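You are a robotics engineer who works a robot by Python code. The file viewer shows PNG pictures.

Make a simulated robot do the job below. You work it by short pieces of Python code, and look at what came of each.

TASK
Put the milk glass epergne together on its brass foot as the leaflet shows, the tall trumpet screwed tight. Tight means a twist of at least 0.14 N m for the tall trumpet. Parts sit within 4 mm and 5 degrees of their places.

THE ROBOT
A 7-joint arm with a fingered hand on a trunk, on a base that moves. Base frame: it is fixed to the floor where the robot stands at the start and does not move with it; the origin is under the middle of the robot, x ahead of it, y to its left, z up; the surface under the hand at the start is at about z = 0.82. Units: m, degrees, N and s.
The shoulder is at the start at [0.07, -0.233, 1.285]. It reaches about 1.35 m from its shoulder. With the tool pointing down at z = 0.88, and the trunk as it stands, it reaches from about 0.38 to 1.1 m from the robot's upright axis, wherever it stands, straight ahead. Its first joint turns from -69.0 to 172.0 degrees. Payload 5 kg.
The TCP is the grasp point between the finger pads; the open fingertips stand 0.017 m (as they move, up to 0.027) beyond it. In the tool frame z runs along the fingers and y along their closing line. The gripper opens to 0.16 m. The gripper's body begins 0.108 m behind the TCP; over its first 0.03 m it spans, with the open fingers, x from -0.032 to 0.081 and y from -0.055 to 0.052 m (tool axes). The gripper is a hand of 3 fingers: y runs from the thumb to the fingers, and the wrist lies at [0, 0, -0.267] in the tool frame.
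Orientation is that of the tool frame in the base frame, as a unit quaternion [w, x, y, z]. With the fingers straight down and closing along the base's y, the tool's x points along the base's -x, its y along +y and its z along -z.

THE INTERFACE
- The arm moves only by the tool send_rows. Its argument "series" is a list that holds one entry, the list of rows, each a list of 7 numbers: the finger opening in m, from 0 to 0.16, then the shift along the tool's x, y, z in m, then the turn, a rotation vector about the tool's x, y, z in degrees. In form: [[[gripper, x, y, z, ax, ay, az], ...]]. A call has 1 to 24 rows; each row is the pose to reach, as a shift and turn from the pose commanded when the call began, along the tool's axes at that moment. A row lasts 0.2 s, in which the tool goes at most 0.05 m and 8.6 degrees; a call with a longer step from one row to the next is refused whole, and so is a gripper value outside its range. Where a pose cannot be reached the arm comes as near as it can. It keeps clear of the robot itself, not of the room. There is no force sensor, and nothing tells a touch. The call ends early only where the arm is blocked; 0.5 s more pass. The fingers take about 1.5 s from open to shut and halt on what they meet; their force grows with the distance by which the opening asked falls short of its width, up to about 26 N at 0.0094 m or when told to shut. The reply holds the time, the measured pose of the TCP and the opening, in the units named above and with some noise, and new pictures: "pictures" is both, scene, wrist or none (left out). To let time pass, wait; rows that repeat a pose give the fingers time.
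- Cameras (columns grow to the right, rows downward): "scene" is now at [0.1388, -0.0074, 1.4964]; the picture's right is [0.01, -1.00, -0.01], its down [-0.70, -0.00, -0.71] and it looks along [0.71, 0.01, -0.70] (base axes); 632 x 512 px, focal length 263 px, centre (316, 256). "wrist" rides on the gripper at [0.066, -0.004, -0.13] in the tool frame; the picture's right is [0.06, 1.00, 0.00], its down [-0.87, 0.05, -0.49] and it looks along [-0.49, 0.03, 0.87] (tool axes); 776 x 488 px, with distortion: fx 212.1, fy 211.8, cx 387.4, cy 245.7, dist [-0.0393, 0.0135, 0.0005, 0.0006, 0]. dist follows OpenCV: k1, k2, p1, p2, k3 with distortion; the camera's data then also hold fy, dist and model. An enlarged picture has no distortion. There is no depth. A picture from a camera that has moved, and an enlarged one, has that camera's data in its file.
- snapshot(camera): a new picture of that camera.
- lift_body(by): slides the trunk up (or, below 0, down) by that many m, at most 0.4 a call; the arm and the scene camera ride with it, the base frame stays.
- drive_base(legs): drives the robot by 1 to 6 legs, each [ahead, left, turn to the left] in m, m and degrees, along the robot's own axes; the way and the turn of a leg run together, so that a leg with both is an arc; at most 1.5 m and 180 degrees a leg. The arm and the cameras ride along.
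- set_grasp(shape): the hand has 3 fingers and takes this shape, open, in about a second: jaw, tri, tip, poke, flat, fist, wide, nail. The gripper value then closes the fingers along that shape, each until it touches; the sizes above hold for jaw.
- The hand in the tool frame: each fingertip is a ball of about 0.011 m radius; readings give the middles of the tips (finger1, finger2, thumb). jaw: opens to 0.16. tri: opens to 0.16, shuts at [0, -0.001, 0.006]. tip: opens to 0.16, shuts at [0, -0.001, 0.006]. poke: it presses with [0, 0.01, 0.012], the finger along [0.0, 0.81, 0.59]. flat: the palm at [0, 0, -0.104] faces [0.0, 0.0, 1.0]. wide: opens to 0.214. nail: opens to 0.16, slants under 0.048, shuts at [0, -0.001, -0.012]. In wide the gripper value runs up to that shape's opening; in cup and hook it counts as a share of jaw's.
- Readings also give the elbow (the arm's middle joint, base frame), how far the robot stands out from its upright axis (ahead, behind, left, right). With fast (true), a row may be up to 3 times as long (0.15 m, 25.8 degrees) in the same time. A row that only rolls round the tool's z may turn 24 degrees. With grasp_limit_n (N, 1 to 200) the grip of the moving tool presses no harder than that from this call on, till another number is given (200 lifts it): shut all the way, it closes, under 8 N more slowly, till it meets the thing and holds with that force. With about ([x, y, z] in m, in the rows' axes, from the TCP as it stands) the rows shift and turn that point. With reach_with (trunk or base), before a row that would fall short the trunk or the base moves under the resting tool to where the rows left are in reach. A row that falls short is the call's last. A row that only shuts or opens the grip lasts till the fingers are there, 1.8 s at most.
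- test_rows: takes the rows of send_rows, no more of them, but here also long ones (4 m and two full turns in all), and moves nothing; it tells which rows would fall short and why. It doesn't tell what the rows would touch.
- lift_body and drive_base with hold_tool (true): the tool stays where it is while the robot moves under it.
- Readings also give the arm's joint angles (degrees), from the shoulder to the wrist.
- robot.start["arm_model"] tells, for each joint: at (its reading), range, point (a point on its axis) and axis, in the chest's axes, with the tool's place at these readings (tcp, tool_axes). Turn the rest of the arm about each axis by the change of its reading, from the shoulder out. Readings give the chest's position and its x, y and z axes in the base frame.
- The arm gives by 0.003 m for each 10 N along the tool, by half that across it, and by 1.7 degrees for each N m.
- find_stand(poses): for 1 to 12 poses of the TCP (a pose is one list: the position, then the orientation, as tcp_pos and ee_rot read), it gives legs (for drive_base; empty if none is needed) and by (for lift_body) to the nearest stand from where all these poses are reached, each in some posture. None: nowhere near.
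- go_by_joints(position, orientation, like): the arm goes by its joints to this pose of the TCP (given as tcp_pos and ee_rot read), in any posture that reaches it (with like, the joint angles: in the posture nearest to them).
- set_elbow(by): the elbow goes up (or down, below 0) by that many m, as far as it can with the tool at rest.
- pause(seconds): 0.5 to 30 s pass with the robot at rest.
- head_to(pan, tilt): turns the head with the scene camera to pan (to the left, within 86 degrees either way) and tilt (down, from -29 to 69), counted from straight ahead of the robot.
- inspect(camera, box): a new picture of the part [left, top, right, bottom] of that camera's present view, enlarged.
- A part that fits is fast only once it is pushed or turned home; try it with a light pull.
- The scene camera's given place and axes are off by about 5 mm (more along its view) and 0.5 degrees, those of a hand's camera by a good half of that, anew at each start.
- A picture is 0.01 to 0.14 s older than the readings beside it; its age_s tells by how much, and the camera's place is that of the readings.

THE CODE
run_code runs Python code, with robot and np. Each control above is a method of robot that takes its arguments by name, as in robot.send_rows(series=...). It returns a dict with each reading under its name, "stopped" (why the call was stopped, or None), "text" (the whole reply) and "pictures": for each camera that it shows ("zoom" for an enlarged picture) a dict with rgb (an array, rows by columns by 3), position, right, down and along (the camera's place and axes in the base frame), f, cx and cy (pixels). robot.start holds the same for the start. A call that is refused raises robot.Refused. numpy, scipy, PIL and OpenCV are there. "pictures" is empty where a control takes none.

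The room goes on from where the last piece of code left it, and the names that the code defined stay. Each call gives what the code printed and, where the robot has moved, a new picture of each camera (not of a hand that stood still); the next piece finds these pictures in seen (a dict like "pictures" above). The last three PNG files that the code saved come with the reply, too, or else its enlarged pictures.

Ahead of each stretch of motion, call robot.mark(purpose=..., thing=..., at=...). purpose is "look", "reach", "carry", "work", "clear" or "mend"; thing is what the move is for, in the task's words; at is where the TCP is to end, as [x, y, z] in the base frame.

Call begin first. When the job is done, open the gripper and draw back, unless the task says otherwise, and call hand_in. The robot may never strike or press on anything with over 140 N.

Request:
begin()

```text
The code runs in /workdir/runs/start0.
t: 0.0
tcp_pos: [0.6065, -0.5224, 1.0673]
ee_rot: [0.0, 0.0, 1.0, 0.0]
width: 0.1598
shape: jaw
fingertips: [[0.015, 0.0905, 0.0062], [-0.0149, 0.0902, 0.0074], [0.0002, -0.0919, 0.0049]]
joint angles: [-23.1, 124.5, 17.0, 117.7, -65.8, 22.6, 44.9]
elbow: [0.2301, -0.6897, 1.572]
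trunk travel left (down, up): [-0.675, 0.265]
robot x, y, heading: [0.0016, -0.0013, -0.1]
stands out: [0.669, 0.28, 0.28, 0.8]
chest position: [0.004, -0.0065, 1.2849]
chest axes: [[1.0, 0.0, -0.003], [0.0, 1.0, 0.0054], [0.003, -0.0054, 1.0]]
head pan, tilt: [0.5, 44.5]
at 0 s; pictures: scene, wrist
```

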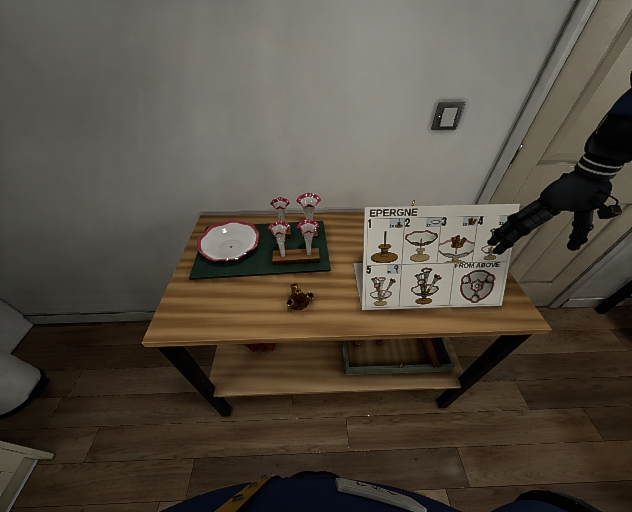

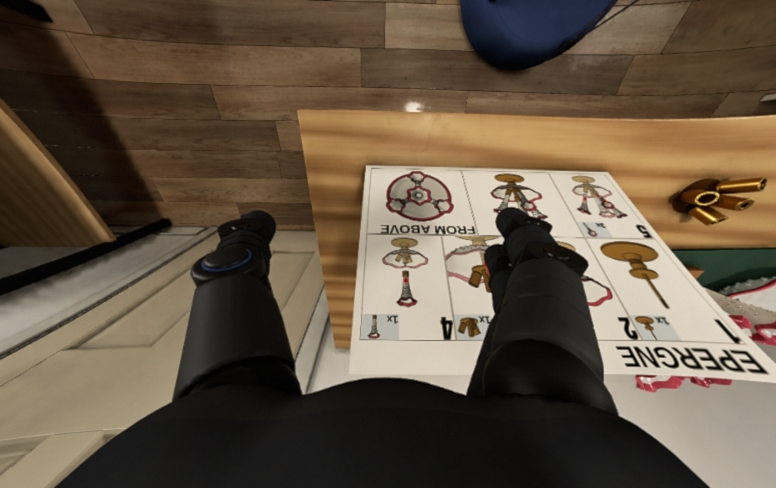

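```python
from PIL import Image
import json
def save(p,name):
    Image.fromarray(np.asarray(p['rgb']).astype(np.uint8)).save(name)
print(robot.start.keys())
r=robot.inspect(camera='scene',box=[350,190,530,320]); save(r['pictures']['zoom'],'a.png')
print({k:v for k,v in r['pictures']['zoom'].items() if k!='rgb'}, r['pictures']['zoom']['rgb'].shape)
r=robot.inspect(camera='scene',box=[180,180,340,320]); save(r['pictures']['zoom'],'b.png')
r=robot.inspect(camera='wrist',box=[340,150,776,400]); save(r['pictures']['zoom'],'c.png')
print(robot.start['arm_model'])
```

```text
dict_keys(['stopped', 'text', 't', 'tcp_pos', 'ee_rot', 'width', 'shape', 'fingertips', 'joint angles', 'elbow', 'trunk travel left (down, up)', 'robot x, y, heading', 'stands out', 'chest position', 'chest axes', 'head pan, tilt', 'pictures', 'arm_model'])
{'position': array([ 0.1388, -0.0074,  1.4964]), 'right': array([ 0.0084, -1.    , -0.0054]), 'down': array([-0.7025, -0.002 , -0.7117]), 'along': array([ 0.7116,  0.0098, -0.7025]), 'f': 924.0, 'cx': -119.4, 'cy': 259.5, 'age_s': 0.031} (512, 632, 3)
{'at': [-23.14, 124.46, 16.95, 117.75, -65.81, 22.58, 44.87], 'range': [[-66.0, 170.0], [-23.0, 147.0], [-147.0, 147.0], [2.0, 144.0], [-84.0, 84.0], [-115.0, 115.0], [-172.0, 172.0]], 'point': [[0.0661, -0.1383, 0.0015], [0.0661, -0.2262, 0.002], [0.1033, -0.3647, 0.0905], [0.2269, -0.6815, 0.2913], [0.5736, -0.4821, 0.145], [0.5995, -0.5086, 0.0584], [0.5998, -0.5092, 0.0034]], 'axis': [[0.0, -1.0, 0.0054], [-0.9207, 0.0021, 0.3902], [0.2208, -0.8217, 0.5255], [0.0393, 0.5458, 0.837], [0.6491, -0.6507, 0.3939], [0.709, 0.7052, -0.0035], [0.0051, -0.0102, -0.9999]], 'slides': [False, False, False, False, False, False, False], 'tcp': [0.6009, -0.5114, -0.2083], 'tool_axes': [[-1.0, 0.0005, -0.0051], [0.0005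, 0.9999, -0.0102], [0.0051, -0.0102, -0.9999]]}
at 0 s; pictures: a.png, b.png, c.png
```

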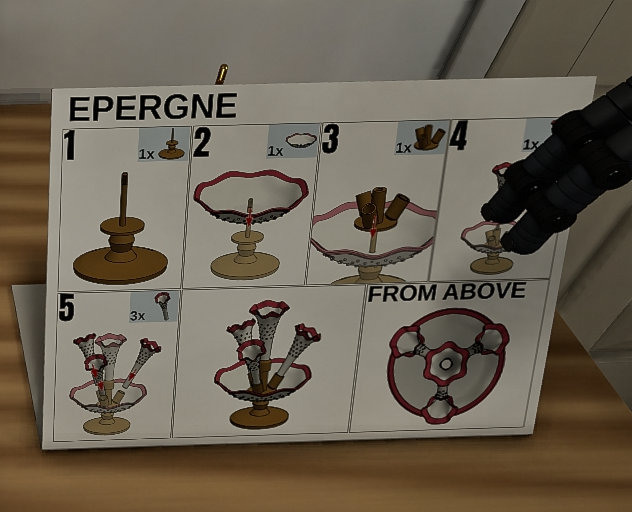

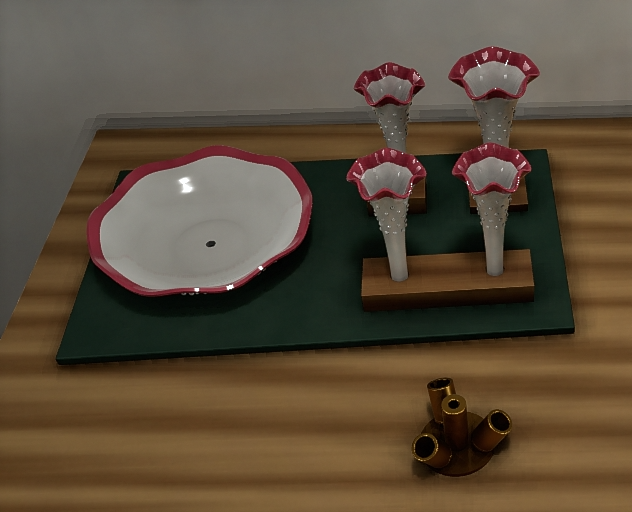

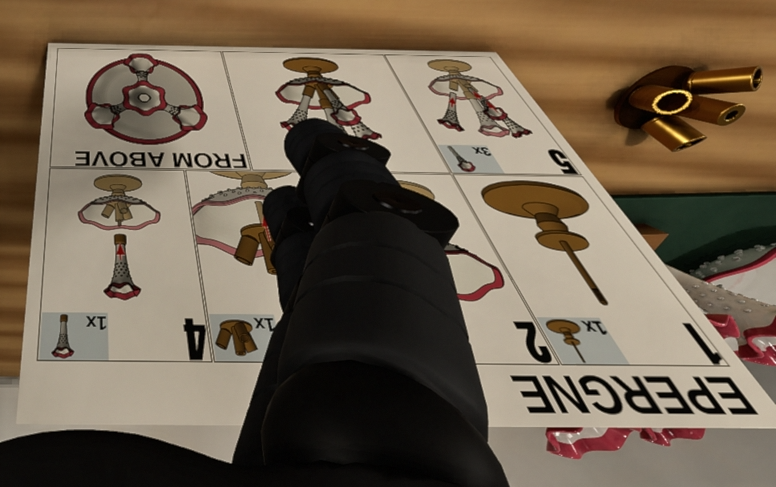

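```python
def zoom(cam,box,name):
    r=robot.inspect(camera=cam,box=box); p=r['pictures']['zoom']; save(p,name); return p
z1=zoom('scene',[360,210,445,275],'a.png')
z2=zoom('scene',[430,210,515,275],'b.png')
z3=zoom('scene',[362,255,512,315],'c.png')
```

```text
at 0 s; pictures: a.png, b.png, c.png
```

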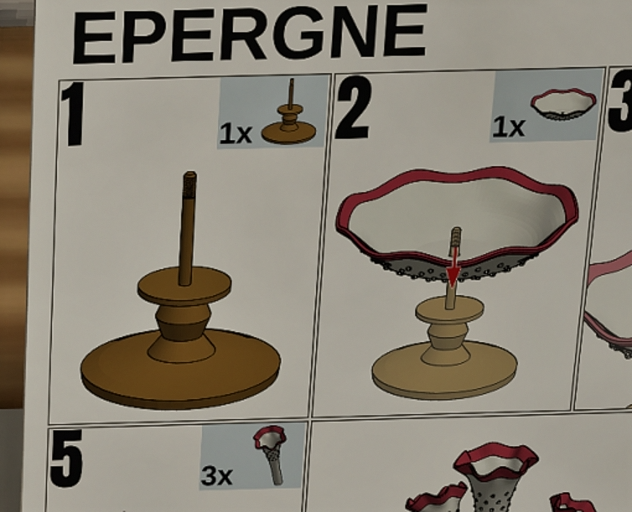

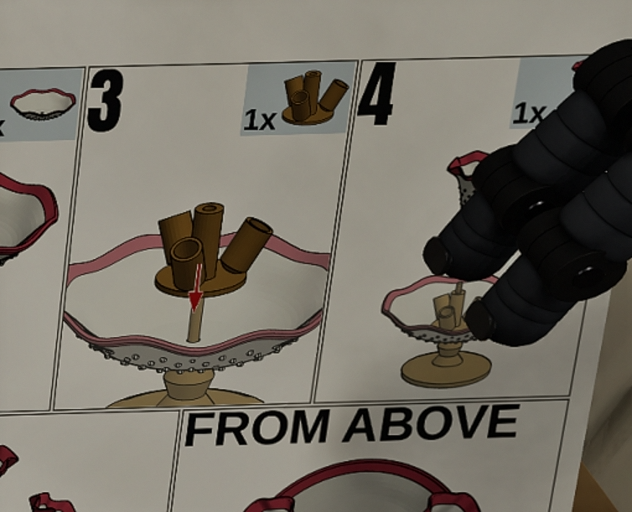

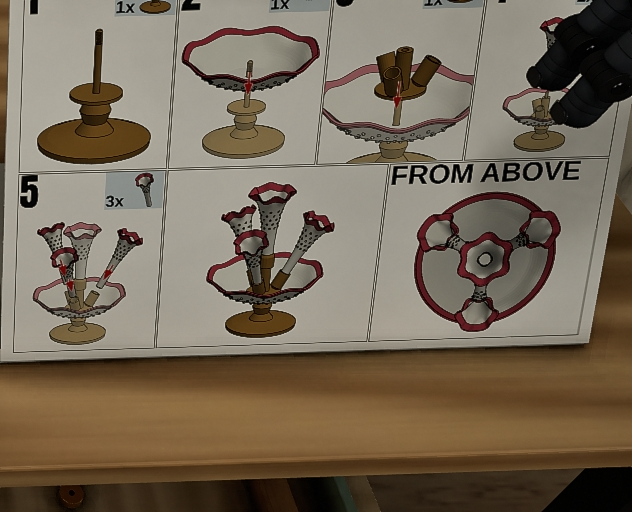

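```python
zh=zoom('scene',[275,275,325,315],'a.png')
zt=zoom('scene',[250,185,345,270],'b.png')
zb=zoom('scene',[185,205,275,280],'c.png')
```

```text
at 0 s; pictures: a.png, b.png, c.png
```

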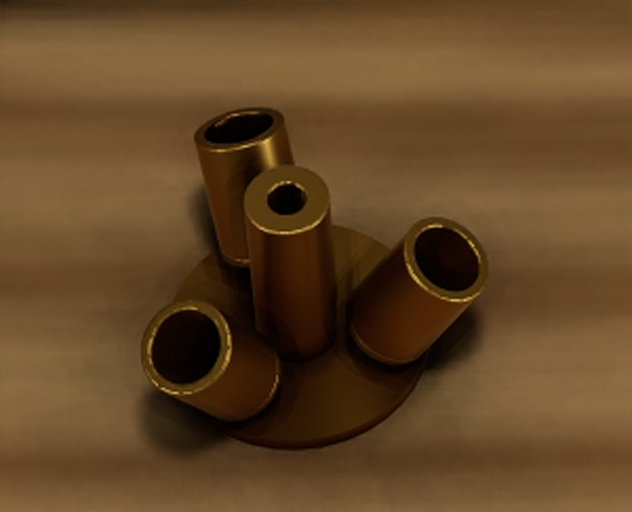

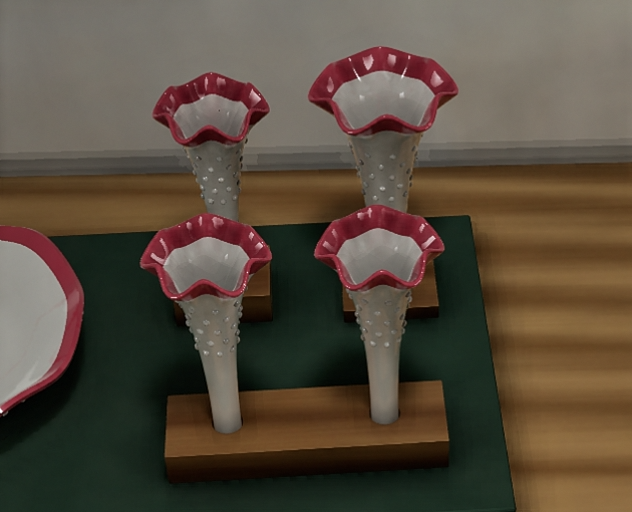

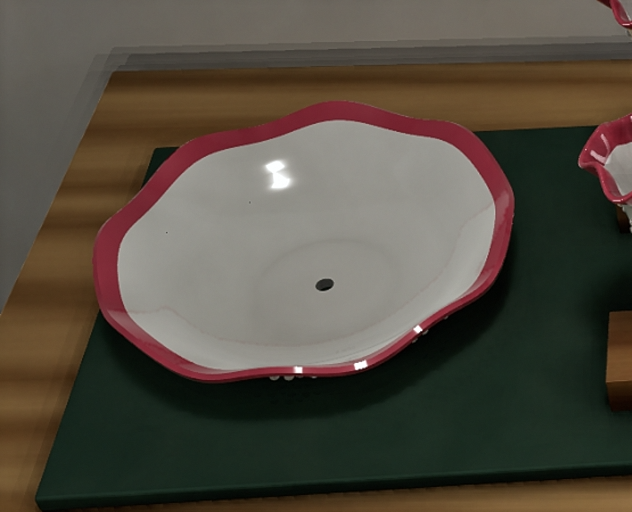

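```python
zf=zoom('scene',[385,180,445,230],'a.png')
zs=zoom('scene',[230,310,470,400],'b.png')
zw=zoom('wrist',[640,150,776,260],'c.png')
def ray(p,u,v):
    d=p['along']+p['right']*(u-p['cx'])/p['f']+p['down']*(v-p['cy'])/p['f']
    return np.array(p['position']),d/np.linalg.norm(d)
def hit(p,u,v,z):
    o,d=ray(p,u,v); return o+d*(z-o[2])/d[2]
def proj(p,X):
    X=np.asarray(X)-p['position']; z=X@p['along']
    return np.stack([p['cx']+p['f']*(X@p['right'])/z,p['cy']+p['f']*(X@p['down'])/z],-1)
S0=robot.start['pictures']['scene']
for n,(u,v) in dict(tl=(200,213),bl=(143,343),br=(551,330),holder=(298,302),bowl=(233,243),lbl=(362,309),lbr=(503,305),lback=(353,263)).items():
    print(n,hit(S0,u,v,0.82).round(3))
for z in (0.9,0.95,1.0): print(hit(S0,413.5,201,z))
```

```text
tl [1.092 0.515 0.82 ]
bl [0.482 0.475 0.82 ]
br [ 0.528 -0.666  0.82 ]
holder [0.62  0.056 0.82 ]
bowl [0.894 0.323 0.82 ]
lbl [ 0.595 -0.14   0.82 ]
lbr [ 0.612 -0.573  0.82 ]
lback [ 0.789 -0.13   0.82 ]
[ 1.06327736 -0.39395099  0.9       ]
[ 0.98577256 -0.36154397  0.95      ]
[ 0.90826775 -0.32913694  1.        ]
at 0 s; pictures: a.png, b.png, c.png
```

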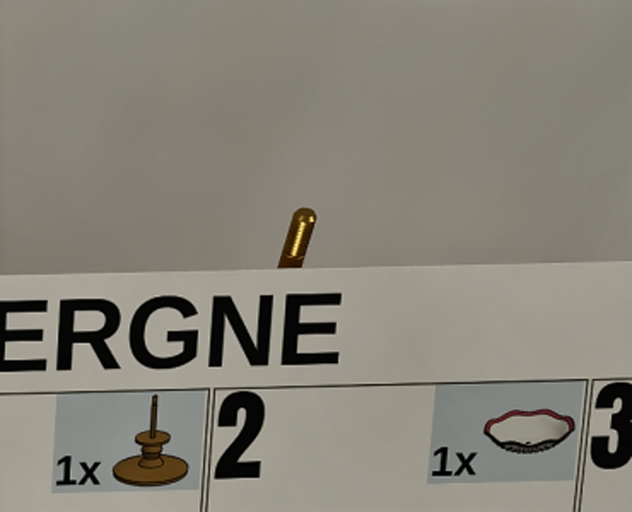

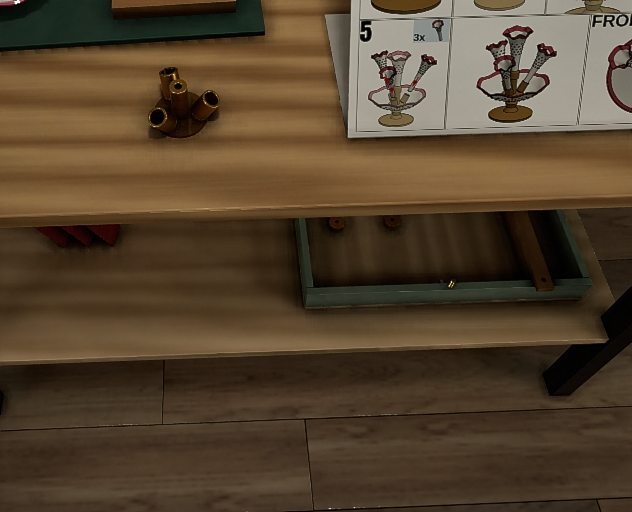

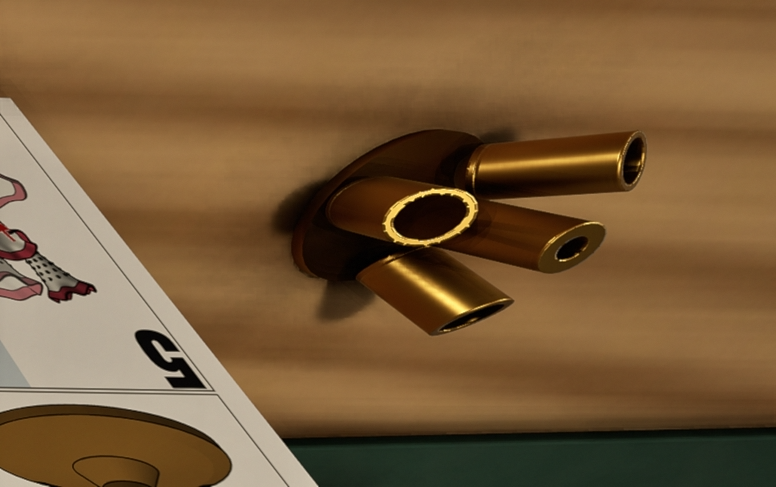

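```python
import cv2
from scipy.spatial.transform import Rotation as Rot
from scipy.optimize import least_squares
np.set_printoptions(precision=4,suppress=True,linewidth=150)
W0=robot.start['pictures']['wrist']
print({k:v for k,v in W0.items() if k!='rgb'})
print({k:v for k,v in zw.items() if k!='rgb'})
def ray(p,u,v):
    if p.get('dist') is not None:
        K=np.array([[p['f'],0,p['cx']],[0,p.get('fy',p['f']),p['cy']],[0,0,1.]])
        x,y=cv2.undistortPoints(np.array([[[u,v]]],float),K,np.array(p['dist'],float))[0,0]
    else:
        x,y=(u-p['cx'])/p['f'],(v-p['cy'])/p['f']
    d=p['along']+p['right']*x+p['down']*y
    return np.array(p['position']),d/np.linalg.norm(d)
def tri(obs):
    A=np.zeros((3,3));b=np.zeros(3);rs=[ray(*o) for o in obs]
    for o,d in rs:
        M=np.eye(3)-np.outer(d,d);A+=M;b+=M@o
    X=np.linalg.solve(A,b)
    return X,np.array([np.linalg.norm(np.cross(X-o,d)) for o,d in rs])
print('leaf bl',tri([(S0,362,309),(W0,607,172)]))
print('leaf br',tri([(S0,503,305),(W0,365,165)]))
print('leaf tr',tri([(S0,519.5,203),(W0,349,374)]))
print('table br',tri([(S0,551,330),(W0,298,110)]))
print('holder top',tri([(zh,287,198),(zw,572,248)]))
print('sock R',tri([(zh,446,258),(zw,431,216)]))
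print('sock L',tri([(zh,187,346),(zw,632,161)]))
print('sock B',tri([(zh,239,127),(zw,473,317)]))
for z in (0.85,0.87,0.89): print(z,hit(zb,94,270,z),hit(zb,514,205,z),hit(zb,335,101,z),hit(zb,290,380,z))
```

```text
{'position': array([ 0.5398, -0.5268,  1.1951]), 'right': array([-0.0618,  0.9981,  0.0015]), 'down': array([0.8703, 0.0531, 0.4898]), 'along': array([ 0.4887,  0.0316, -0.8718]), 'f': 212.1, 'cx': 387.4, 'cy': 245.7, 'fy': 211.8, 'dist': array([-0.0393,  0.0135,  0.0005,  0.0006,  0.    ]), 'model': 'radial', 'age_s': 0.028}
{'position': array([ 0.5398, -0.5268,  1.1951]), 'right': array([-0.0618,  0.9981,  0.0015]), 'down': array([0.8703, 0.0531, 0.4898]), 'along': array([ 0.4887,  0.0316, -0.8718]), 'f': 913.4, 'cx': -965.0, 'cy': 424.7, 'age_s': 0.028}
leaf bl (array([ 0.5849, -0.1405,  0.8245]), array([0.0067, 0.0067]))
leaf br (array([ 0.5959, -0.5572,  0.8401]), array([0.0024, 0.0024]))
leaf tr (array([ 0.7492, -0.5514,  1.0877]), array([0.0073, 0.0073]))
table br (array([ 0.5235, -0.6601,  0.8267]), array([0.0005, 0.0005]))
holder top (array([0.618 , 0.0528, 0.8712]), array([0.0062, 0.0062]))
sock R (array([0.6129, 0.0155, 0.8552]), array([0.0061, 0.0061]))
sock L (array([0.5884, 0.0752, 0.8541]), array([0.0059, 0.0059]))
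sock B (array([0.6519, 0.0675, 0.8551]), array([0.0066, 0.0066]))
0.85 [0.8522 0.4372 0.85  ] [0.9067 0.2198 0.85  ] [1.0026 0.3424 0.85  ] [0.7698 0.3107 0.85  ]
0.87 [0.8301 0.4235 0.87  ] [0.8829 0.2127 0.87  ] [0.9758 0.3316 0.87  ] [0.7503 0.3009 0.87  ]
0.89 [0.808  0.4097 0.89  ] [0.8592 0.2057 0.89  ] [0.9491 0.3208 0.89  ] [0.7308 0.291  0.89  ]
at 0 s; pictures: none, as the robot has not moved
```

```python
import pickle
VIEWS={}
def grab(tag,cam,boxes):
    out=[]
    for b in boxes:
        r=robot.inspect(camera=cam,box=list(map(int,b))); p=dict(r['pictures']['zoom']); p['cam']=cam; p['box']=b
        out.append(p)
    VIEWS.setdefault(tag,[]).extend(out)
    return out,r
def tiles(l,t,r,b,w,h):
    nx=int(np.ceil((r-l)/w)); ny=int(np.ceil((b-t)/h))
    xs=np.linspace(l,r-w,nx) if nx>1 else [l]; ys=np.linspace(t,b-h,ny) if ny>1 else [t]
    return [[int(x),int(y),int(x+w),int(y+h)] for y in ys for x in xs]
o,r=grab('s0','scene',tiles(140,180,632,350,123,100))
print(r['text'])
for p in o[:4]: print(p['position'],p['along'],p['f'])
o,r=grab('w0','wrist',tiles(290,100,776,400,194,122))
for p in o[:4]: print(p['position'],p['along'],p['f'])
for i in range(4):
    r=robot.snapshot(camera='wrist'); print(r.get('tcp_pos'),r.get('ee_rot'),r['pictures']['wrist']['position'])
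save(VIEWS['s0'][3],'a.png')
```

```text
5.12 times; it has an f, cx and cy of its own
[ 0.1388 -0.0074  1.4964] [ 0.7116  0.0098 -0.7025] 1347.4
[ 0.1388 -0.0074  1.4964] [ 0.7116  0.0098 -0.7025] 1347.4
[ 0.1388 -0.0074  1.4964] [ 0.7116  0.0098 -0.7025] 1347.4
[ 0.1388 -0.0074  1.4964] [ 0.7116  0.0098 -0.7025] 1347.4
[ 0.5398 -0.5268  1.1951] [ 0.4887  0.0316 -0.8718] 822.9
[ 0.5398 -0.5268  1.1951] [ 0.4887  0.0316 -0.8718] 819.6
[ 0.5398 -0.5268  1.1951] [ 0.4887  0.0316 -0.8718] 816.4
[ 0.5398 -0.5268  1.1951] [ 0.4887  0.0316 -0.8718] 836.8
None None [ 0.5398 -0.5268  1.1951]
None None [ 0.5398 -0.5268  1.1951]
None None [ 0.5398 -0.5268  1.1951]
None None [ 0.5398 -0.5268  1.1951]
at 0 s; pictures: a.png
```

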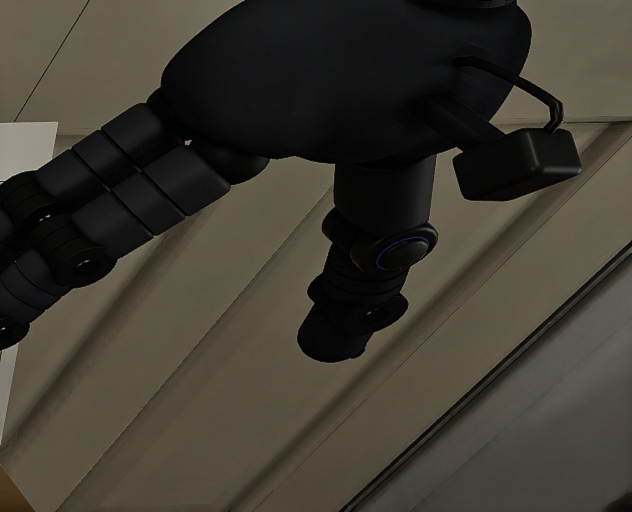

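```python
robot.mark(purpose='look',thing='brass foot behind the leaflet',at=[0.73,-0.52,1.31])
r=robot.lift_body(by=0.24); print(r['text'])
R1=r
S1=robot.snapshot(camera='scene')['pictures']['scene']; W1=robot.snapshot(camera='wrist')['pictures']['wrist']
o,_=grab('s1','scene',tiles(160,230,560,400,123,100))
o,_=grab('w1','wrist',tiles(290,100,776,400,194,122))
r=robot.drive_base(legs=[[0.12,0,0]]); print(r['text'])
R2=r
```

```text
t: 3.5
tcp_pos: [0.6084, -0.5229, 1.306]
ee_rot: [-0.001, 0.0, 1.0, 0.001]
width: 0.1598
shape: jaw
fingertips: [[0.015, 0.0905, 0.0062], [-0.0149, 0.0902, 0.0074], [0.0002, -0.0919, 0.0049]]
joint angles: [-23.2, 124.4, 17.0, 117.8, -65.8, 22.6, 44.9]
elbow: [0.2325, -0.6886, 1.8119]
trunk travel left (down, up): [-0.915, 0.025]
robot x, y, heading: [0.0016, -0.0013, -0.1]
stands out: [0.67, 0.28, 0.28, 0.802]
chest position: [0.0044, -0.008, 1.523]
chest axes: [[1.0, 0.0, -0.0032], [0.0, 1.0, 0.0056], [0.0032, -0.0056, 1.0]]
head pan, tilt: [0.5, 44.5]
t: 5.0
tcp_pos: [0.7238, -0.5236, 1.3084]
ee_rot: [0.001, 0.0, 1.0, 0.001]
width: 0.1598
shape: jaw
fingertips: [[0.015, 0.0905, 0.0062], [-0.0149, 0.0902, 0.0074], [0.0002, -0.0919, 0.0049]]
joint angles: [-22.7, 124.3, 16.9, 118.2, -66.0, 22.6, 45.0]
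elbow: [0.3491, -0.691, 1.8132]
trunk travel left (down, up): [-0.915, 0.025]
robot x, y, heading: [0.1239, -0.0029, 0.2]
stands out: [0.664, 0.28, 0.28, 0.803]
chest position: [0.1223, -0.0081, 1.5249]
chest axes: [[1.0, -0.0004, -0.0012], [0.0004, 1.0, 0.0056], [0.0012, -0.0056, 1.0]]
head pan, tilt: [0.5, 44.5]
at 5 s; pictures: scene, wrist, 052_zoom.png, 053_zoom.png, 054_zoom.png
```

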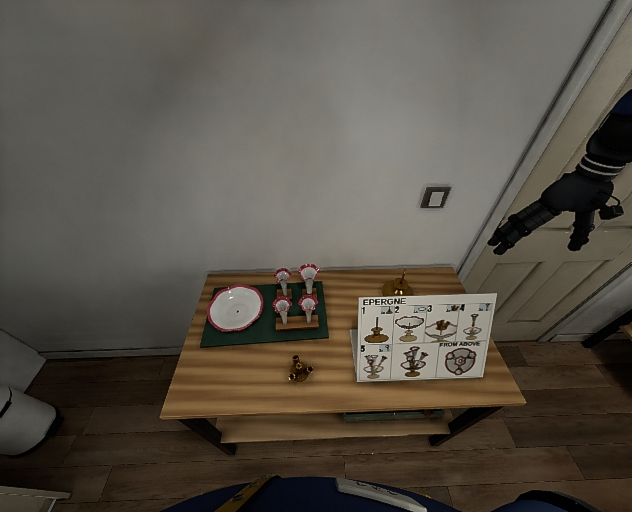

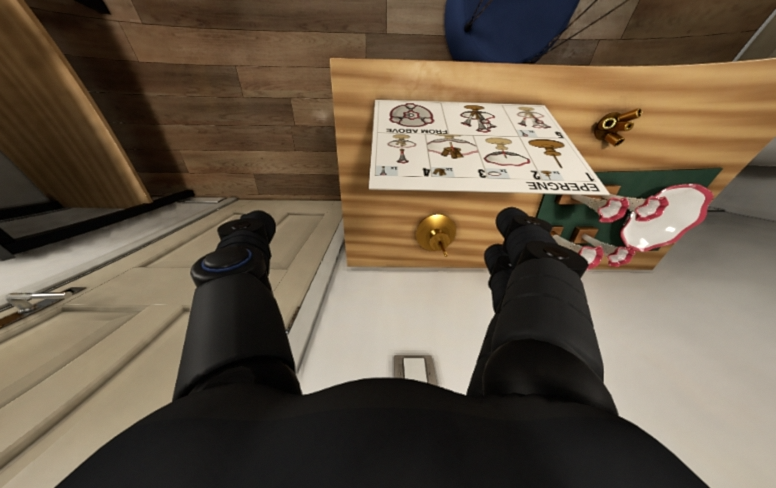

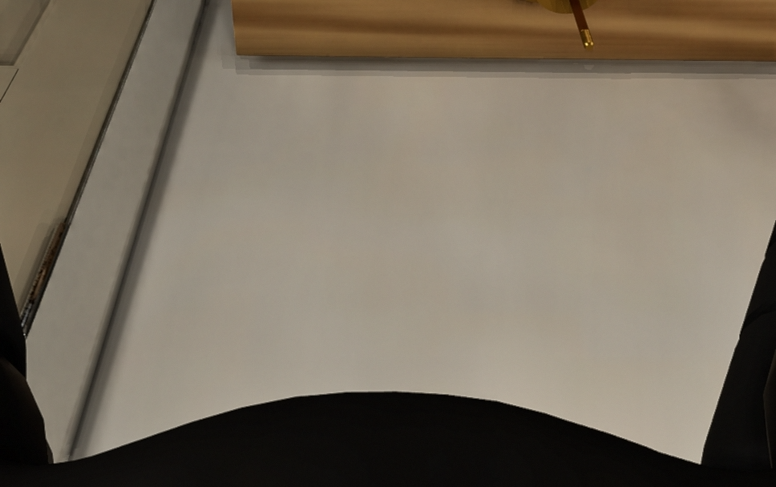

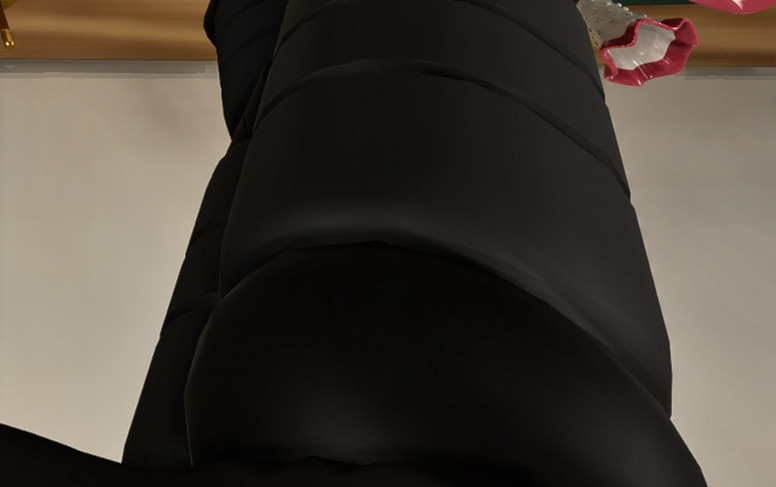

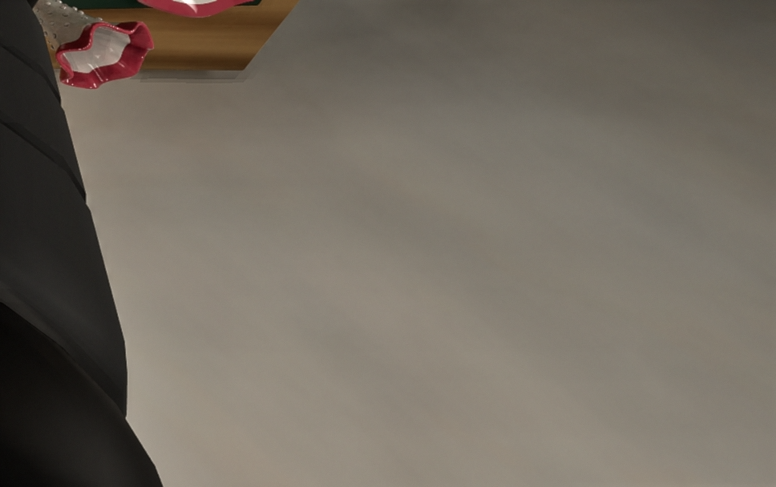

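```python
S2=seen['scene']; W2=seen['wrist']
print(S2['position'],S2['along'],S1['position'],S1['along'])
print(W2['position'],W2['along'],W1['position'],W1['along'])
o,_=grab('s2','scene',tiles(155,255,530,425,105,85))
o,_=grab('w2','wrist',tiles(325,50,776,280,129,81))
zf2=zoom('wrist',[385,200,485,263],'a.png')
zb2=zoom('scene',[195,272,280,342],'b.png')
zl2=zoom('scene',[450,300,500,345],'c.png')
```

```text
[ 0.2569 -0.0091  1.7363] [ 0.7128  0.0096 -0.7013] [ 0.1398 -0.0091  1.736 ] [ 0.7115  0.0099 -0.7026]
[ 0.655  -0.5284  1.4381] [ 0.4928  0.0314 -0.8696] [ 0.54   -0.5281  1.4359] [ 0.4885  0.0328 -0.8719]
at 5 s; pictures: a.png, b.png, c.png
```

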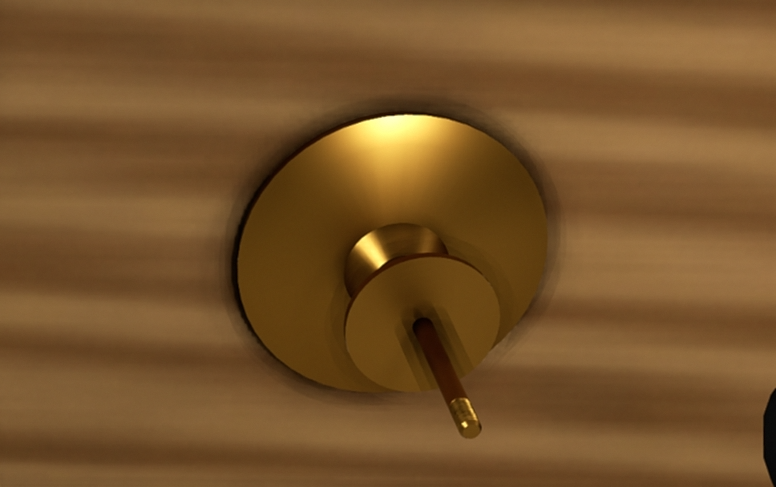

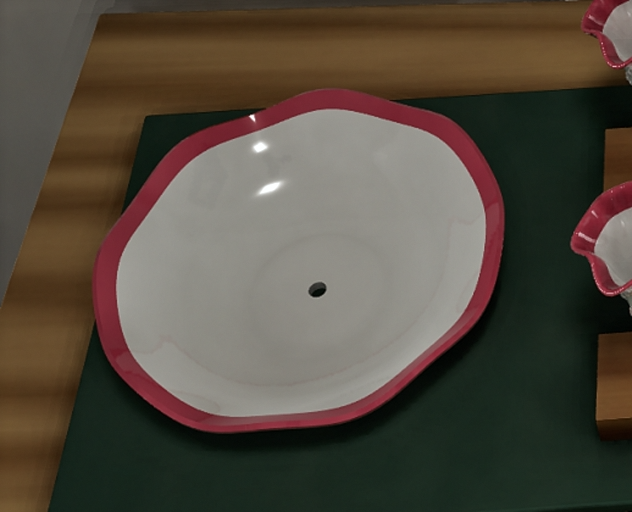

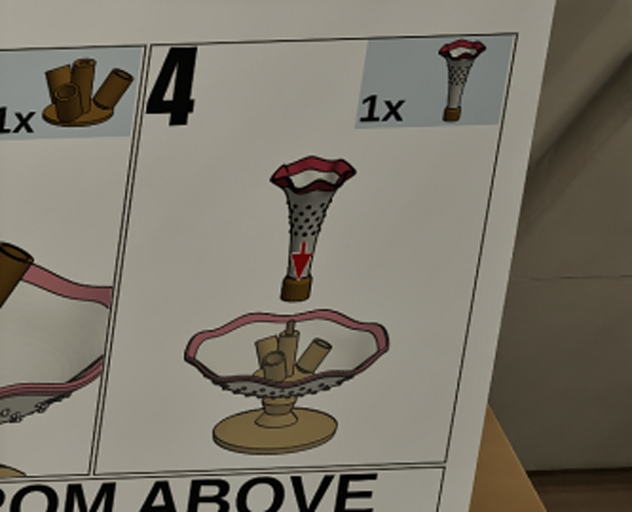

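```python
zt2w=zoom('wrist',[535,170,685,275],'a.png')
zb2w=zoom('wrist',[605,172,735,260],'b.png')
zt2=zoom('scene',[255,255,345,340],'c.png')
```

```text
at 5 s; pictures: a.png, b.png, c.png
```

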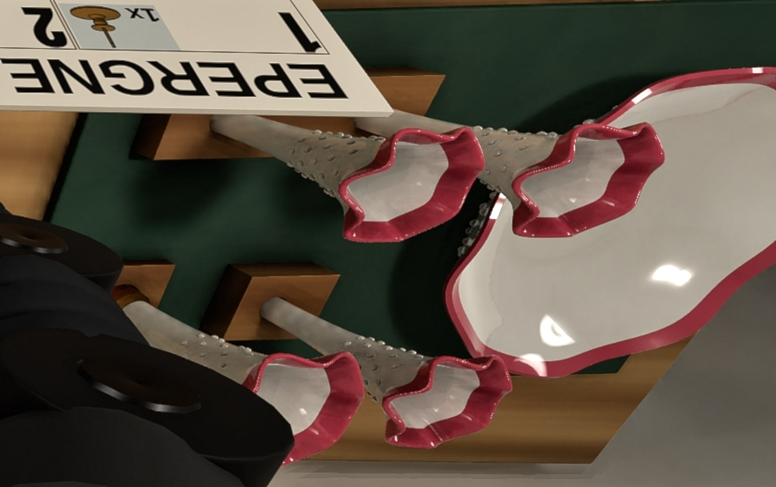

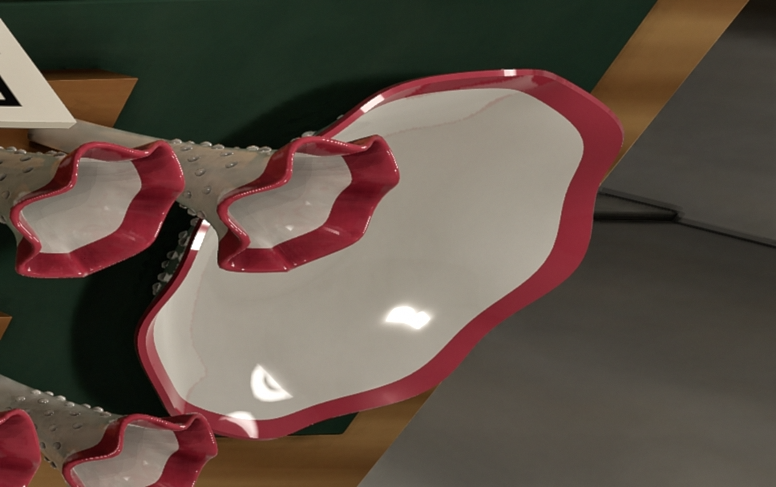

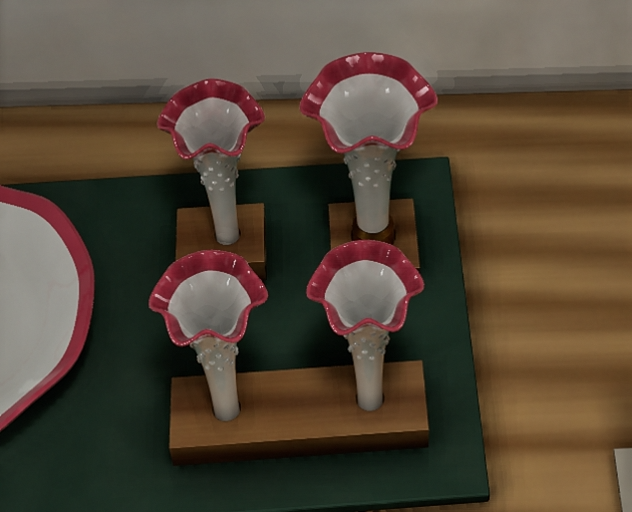

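```python
def camR(p): 
    M=np.array([p['right'],p['down'],p['along']]).T
    U,_,Vt=np.linalg.svd(M); return U@Vt
for t in VIEWS: print(t,VIEWS[t][0]['position'],VIEWS[t][0]['along'],VIEWS[t][-1]['position'],VIEWS[t][0]['right'])
def ortho(tag,O,ex,ey,w,h,res,pose=None):
    U,V=np.meshgrid(np.arange(w)*res,np.arange(h)*res)
    X=O+U[...,None]*ex+V[...,None]*ey
    out=np.zeros((h,w,3),np.float32); best=np.zeros((h,w))
    for p in VIEWS[tag]:
        c,Rm=(p['position'],camR(p)) if pose is None else pose
        Y=(X-c)@Rm
        u=p['cx']+p['f']*Y[...,0]/Y[...,2]; v=p['cy']+p['f']*Y[...,1]/Y[...,2]
        H,W=p['rgb'].shape[:2]
        m=np.minimum(np.minimum(u,W-1-u),np.minimum(v,H-1-v)); m[Y[...,2]<=0]=-1
        im=cv2.remap(np.asarray(p['rgb']).astype(np.float32),u.astype(np.float32),v.astype(np.float32),cv2.INTER_LINEAR)
        k=m>best; out[k]=im[k]; best[k]=m[k]
    return out.astype(np.uint8),best>0
bl=np.array([0.585,-0.1405,0.83]);br=np.array([0.598,-0.5572,0.83]);tr=np.array([0.7492,-0.5514,1.0877])
ex=(br-bl)/np.linalg.norm(br-bl); ey=br-tr; ey-=ex*(ey@ex); Lh=np.linalg.norm(ey); ey/=Lh
O=bl-ey*(Lh+0.02)-ex*0.02
res=0.0005
OR={t:ortho(t,O,ex,ey,920,680,res) for t in ['s0','s1','s2','w0','w1','w2']}
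im=np.vstack([np.hstack([OR[t][0] for t in ['s0','s1','s2']]),np.hstack([OR[t][0] for t in ['w0','w1','w2']])])
Image.fromarray(im).resize((1380,680)).save('a.png')
```

```text
s0 [ 0.1388 -0.0074  1.4964] [ 0.7116  0.0098 -0.7025] [ 0.1388 -0.0074  1.4964] [ 0.0084 -1.     -0.0054]
w0 [ 0.5398 -0.5268  1.1951] [ 0.4887  0.0316 -0.8718] [ 0.5398 -0.5268  1.1951] [-0.0618  0.9981  0.0015]
s1 [ 0.1398 -0.0091  1.736 ] [ 0.7115  0.0099 -0.7026] [ 0.1398 -0.0091  1.736 ] [ 0.0084 -0.9999 -0.0057]
w1 [ 0.54   -0.5281  1.4359] [ 0.4885  0.0328 -0.8719] [ 0.54   -0.5281  1.4359] [-0.0625  0.9981  0.0025]
s2 [ 0.2569 -0.0091  1.7363] [ 0.7128  0.0096 -0.7013] [ 0.2569 -0.0091  1.7363] [ 0.008  -1.     -0.0056]
w2 [ 0.655  -0.5284  1.4381] [ 0.4928  0.0314 -0.8696] [ 0.655  -0.5284  1.4381] [-0.0604  0.9982  0.0018]
at 5 s; pictures: a.png
```

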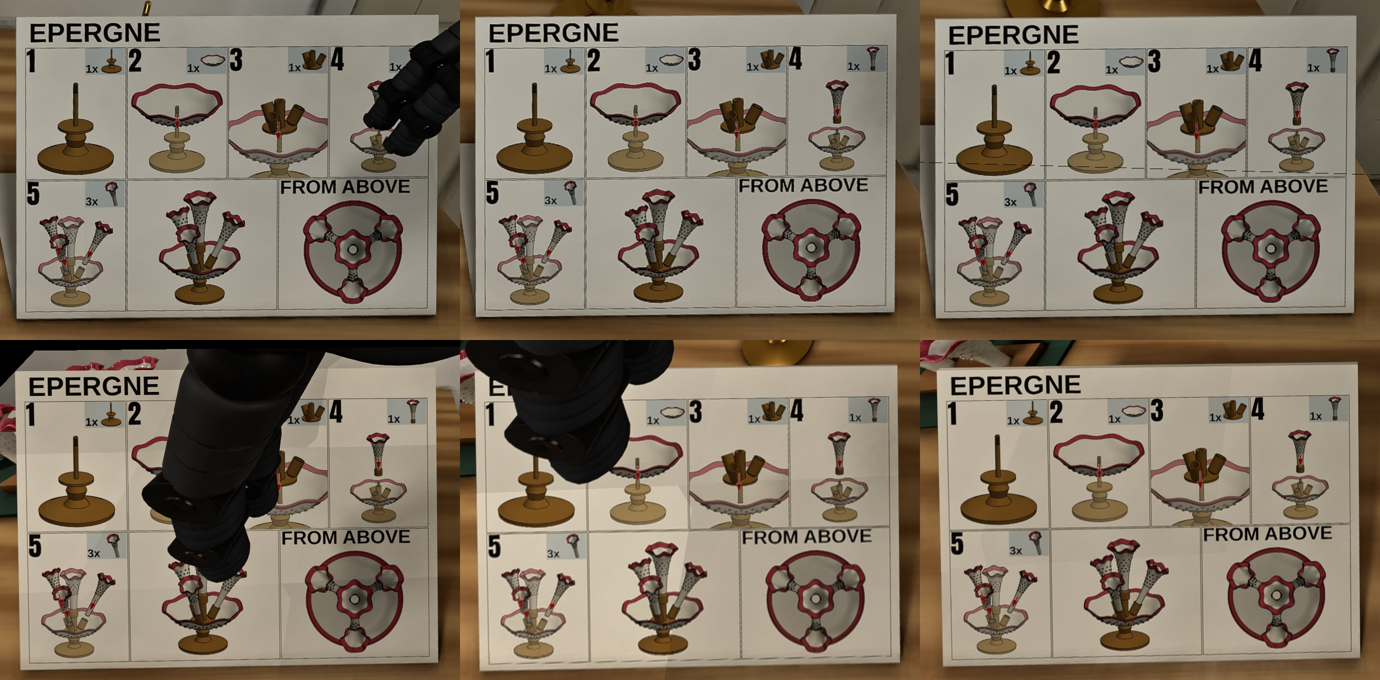

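```python
tags=['s0','s1','s2','w0','w1','w2']
def ncoord(tag,X):
    p=VIEWS[tag][0]; Y=(X-p['position'])@camR(p); return Y[:2]/Y[2]
def match_planes(ORs,ref,O,ex,ey,res,maskpoly=None,hw=22,sr=40,thr=0.8,n=150,md=25):
    g={t:cv2.GaussianBlur(cv2.cvtColor(ORs[t][0],cv2.COLOR_RGB2GRAY),(0,0),1.0).astype(np.float32) for t in ORs}
    pts=cv2.goodFeaturesToTrack(g[ref],n,0.02,md,mask=maskpoly,blockSize=9)[:,0].round().astype(int)
    out=[]
    H,W=g[ref].shape
    for x,y in pts:
        if x<hw or y<hw or x>=W-hw or y>=H-hw: continue
        T=g[ref][y-hw:y+hw+1,x-hw:x+hw+1]
        ob={ref:ncoord(ref,O+x*res*ex+y*res*ey)}
        for t in ORs:
            if t==ref: continue
            x0,y0=max(0,x-hw-sr),max(0,y-hw-sr)
            C=cv2.matchTemplate(g[t][y0:y+hw+sr+1,x0:x+hw+sr+1],T,cv2.TM_CCOEFF_NORMED)
            j,i=np.unravel_index(C.argmax(),C.shape)
            if C[j,i]<thr or i in(0,C.shape[1]-1) or j in(0,C.shape[0]-1): continue
            C2=C.copy(); C2[max(0,j-6):j+7,max(0,i-6):i+7]=-1
            if C2.max()>C[j,i]-0.06: continue
            dx=0.5*(C[j,i-1]-C[j,i+1])/(C[j,i-1]-2*C[j,i]+C[j,i+1]); dy=0.5*(C[j-1,i]-C[j+1,i])/(C[j-1,i]-2*C[j,i]+C[j+1,i])
            ob[t]=ncoord(t,O+(x0+i+dx+hw)*res*ex+(y0+j+dy+hw)*res*ey)
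        if len(ob)>=3: out.append(dict(X=O+x*res*ex+y*res*ey,ob=ob))
    return out
mk=np.zeros((680,920),np.uint8); mk[55:605,55:850]=255
FL=match_planes(OR,'s1',O,ex,ey,res,mk,n=90,md=40)
print(len(FL),{t:sum(t in f['ob'] for f in FL) for t in tags})
Ot=np.array([1.15,0.56,0.825]); ext=np.array([0,-1.,0]); eyt=np.array([-1.,0,0])
OT={t:ortho(t,Ot,ext,eyt,1300,720,0.001) for t in tags}
im=np.vstack([np.hstack([OT[t][0] for t in ts]) for ts in (['s0','w0'],['s1','w1'],['s2','w2'])])
Image.fromarray(im).resize((1560,1296)).save('a.png')
```

```text
90 {'s0': 86, 's1': 90, 's2': 89, 'w0': 72, 'w1': 79, 'w2': 90}
at 5 s; pictures: a.png
```

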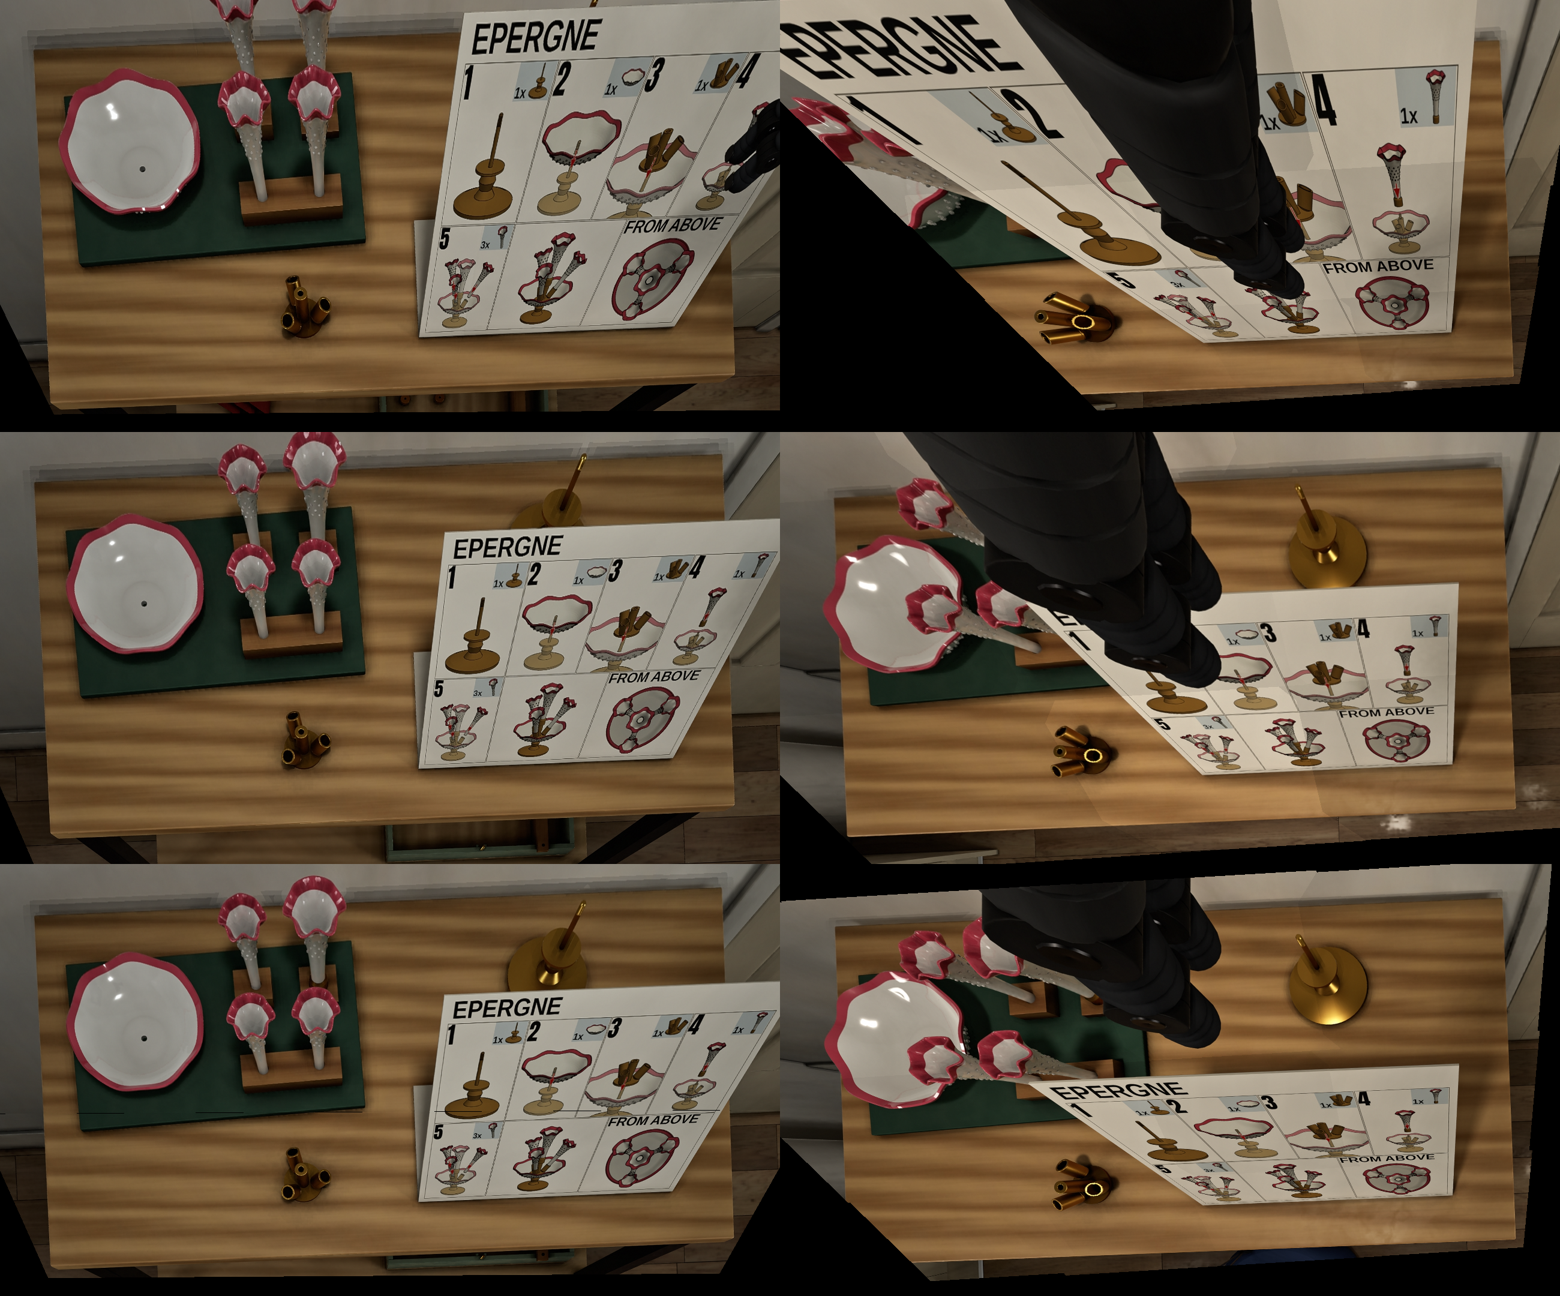

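```python
from scipy.sparse import lil_matrix
CAL={'scene':np.zeros(6),'wrist':np.zeros(6)}; VN={}
def pose_of(tag,cal=None,vn=None):
    p=VIEWS[tag][0]; c=(cal or CAL)[p['cam']]; n=(VN if vn is None else vn).get(tag,np.zeros(6))
    R0=camR(p); d=c+n
    return p['position']+R0@d[:3], R0@Rot.from_rotvec(d[3:]).as_matrix()
def tri_n(ob,poses):
    A=np.zeros((3,3));b=np.zeros(3)
    for t,xy in ob.items():
        c,Rm=poses[t]; d=Rm@np.array([xy[0],xy[1],1.]); d/=np.linalg.norm(d); M=np.eye(3)-np.outer(d,d); A+=M; b+=M@c
    return np.linalg.solve(A,b)
def BA(F,tags,sig=0.0005,verbose=True,extra=None):
    nt=len(tags)
    I=[];T=[];XY=[];SG=[]
    for i,f in enumerate(F):
        for t,xy in f['ob'].items():
            if t in tags: I.append(i);T.append(tags.index(t));XY.append(xy);SG.append(f.get('sig',sig))
    I=np.array(I);T=np.array(T);XY=np.array(XY);SG=np.array(SG)
    def unpack(x):
        return {'scene':x[:6],'wrist':x[6:12]},{t:x[12+6*k:18+6*k] for k,t in enumerate(tags)}
    def solveX(x):
        cal,vn=unpack(x); P=[pose_of(t,cal,vn) for t in tags]
        C=np.array([p[0] for p in P])[T]; Rm=np.array([p[1] for p in P])[T]
        d=np.einsum('nij,nj->ni',Rm,np.c_[XY,np.ones(len(XY))]); d/=np.linalg.norm(d,axis=1)[:,None]
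        M=np.eye(3)-d[:,:,None]*d[:,None,:]; w=np.ones(len(I))
        for it in range(2):
            A=np.zeros((len(F),3,3));b=np.zeros((len(F),3))
            np.add.at(A,I,M*w[:,None,None]); np.add.at(b,I,np.einsum('nij,nj->ni',M,C)*w[:,None])
            X=np.linalg.solve(A+1e-12*np.eye(3),b[...,None])[...,0]; w=1/((X[I]-C)**2).sum(1)
        Y=np.einsum('nij,ni->nj',Rm,X[I]-C)
        return X,(Y[:,:2]/Y[:,2:]-XY)/np.sqrt(1+(XY**2).sum(1))[:,None]
    pr=np.r_[[.004,.004,.006],np.radians([.4]*3),[.0025,.0025,.003],np.radians([.25]*3),np.tile(np.r_[[.0007]*3,np.radians([.08]*3)],nt)]
    def fun(x):
        X,e=solveX(x); e=(e/SG[:,None]).ravel(); e=np.sign(e)*np.sqrt(2*(np.sqrt(1+e**2)-1))
        return np.r_[e,x/pr,extra(X,*unpack(x)) if extra else []]
    s=least_squares(fun,np.zeros(12+6*nt),x_scale=pr)
    cal,vn=unpack(s.x); X,e=solveX(s.x); cov=np.linalg.inv(s.jac.T@s.jac); sd=np.sqrt(np.diag(cov))
    if verbose:
        for k,n in enumerate(['scene','wrist']): print(n,cal[n][:3]*1000,np.degrees(cal[n][3:]),'sd',sd[6*k:6*k+3]*1000,np.degrees(sd[6*k+3:6*k+6]))
        for k,t in enumerate(tags): print(t,(vn[t][:3]*1000).round(2),np.degrees(vn[t][3:]).round(3),'med err mrad',np.median(np.linalg.norm(e[T==k],axis=1))*1000)
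    CAL.update(cal); VN.update(vn)
    return X,e,I,T
X,e,I,T=BA(FL,tags)
def crop(tag,Xp,half=0.02,n=200,marks=()):
    c,Rm=pose_of(tag); d=Xp-c; d/=np.linalg.norm(d)
    ex_=Rm[:,0]-d*(d@Rm[:,0]); ex_/=np.linalg.norm(ex_); ey_=np.cross(d,ex_)
    res_=2*half/n; O_=Xp-half*ex_-half*ey_
    im,_=ortho(tag,O_,ex_,ey_,n,n,res_,(c,Rm))
    return im,(O_,ex_,ey_,res_)
def sheet(pts,tgs,half=0.02,n=200,name='a.png'):
    rows=[];G={}
    for k,Xp in pts.items():
        row=[]
        for t in tgs:
            im,g=crop(t,np.array(Xp,float),half,n); G[k,t]=g; im=np.clip((im/255.)**0.7*255,0,255).astype(np.uint8)
            for dx,dy in((1,0),(0,1),(-1,0),(0,-1)): cv2.line(im,(n//2+5*dx,n//2+5*dy),(n//2+12*dx,n//2+12*dy),(0,255,255),1)
            cv2.putText(im,f'{k} {t}',(2,12),0,0.4,(0,255,0),1); row.append(im)
        rows.append(np.hstack(row))
    Image.fromarray(np.vstack(rows)).save(name); return G
def pobs(tag,p,u,v): return np.array([(u-p['cx'])/p['f'],(v-p['cy'])/p['f']])
P={t:pose_of(t) for t in tags}
pts={}
pts['rod']=tri_n({'s0':pobs('s0',zf,305,214),'w2':pobs('w2',zf2,470,429)},P)
pts['hold']=tri_n({'s0':pobs('s0',zh,287,198),'w0':pobs('w0',zw,572,248)},P)
pts['hole']=tri_n({'s0':pobs('s0',zb,324.5,284.5),'s2':pobs('s2',zb2,317.5,289.5)},P)
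print(pts)
G=sheet(pts,tags,half=0.015)
```

```text
scene [-0.2781  1.9114  6.3652] [-0.5348  0.0434 -0.0085] sd [2.5796 2.4772 3.1683] [0.1338 0.1732 0.1438]
wrist [-0.1021  0.4161 -1.7984] [-0.1467  0.2313  0.1143] sd [2.194  2.1938 2.6951] [0.1314 0.1579 0.1536]
s0 [-0.08  0.26  0.16] [-0.025 -0.009  0.006] med err mrad 0.059596560131969525
s1 [-0.09  0.09 -0.18] [-0.008  0.006  0.   ] med err mrad 0.05230315472087183
s2 [ 0.16 -0.29  0.11] [ 0.011  0.005 -0.006] med err mrad 0.07465151612144694
w0 [-0.3   0.03 -0.39] [-0.069 -0.008  0.004] med err mrad 0.07431975153748084
w1 [ 0.04 -0.25  0.5 ] [-0.014 -0.021  0.048] med err mrad 0.12606188546282868
w2 [ 0.25  0.25 -0.21] [ 0.068  0.053 -0.04 ] med err mrad 0.09401430294865076
{'rod': array([ 0.9492, -0.3486,  0.9589]), 'hold': array([0.6139, 0.0535, 0.8718]), 'hole': array([0.8428, 0.3123, 0.8322])}
at 5 s; pictures: a.png
```

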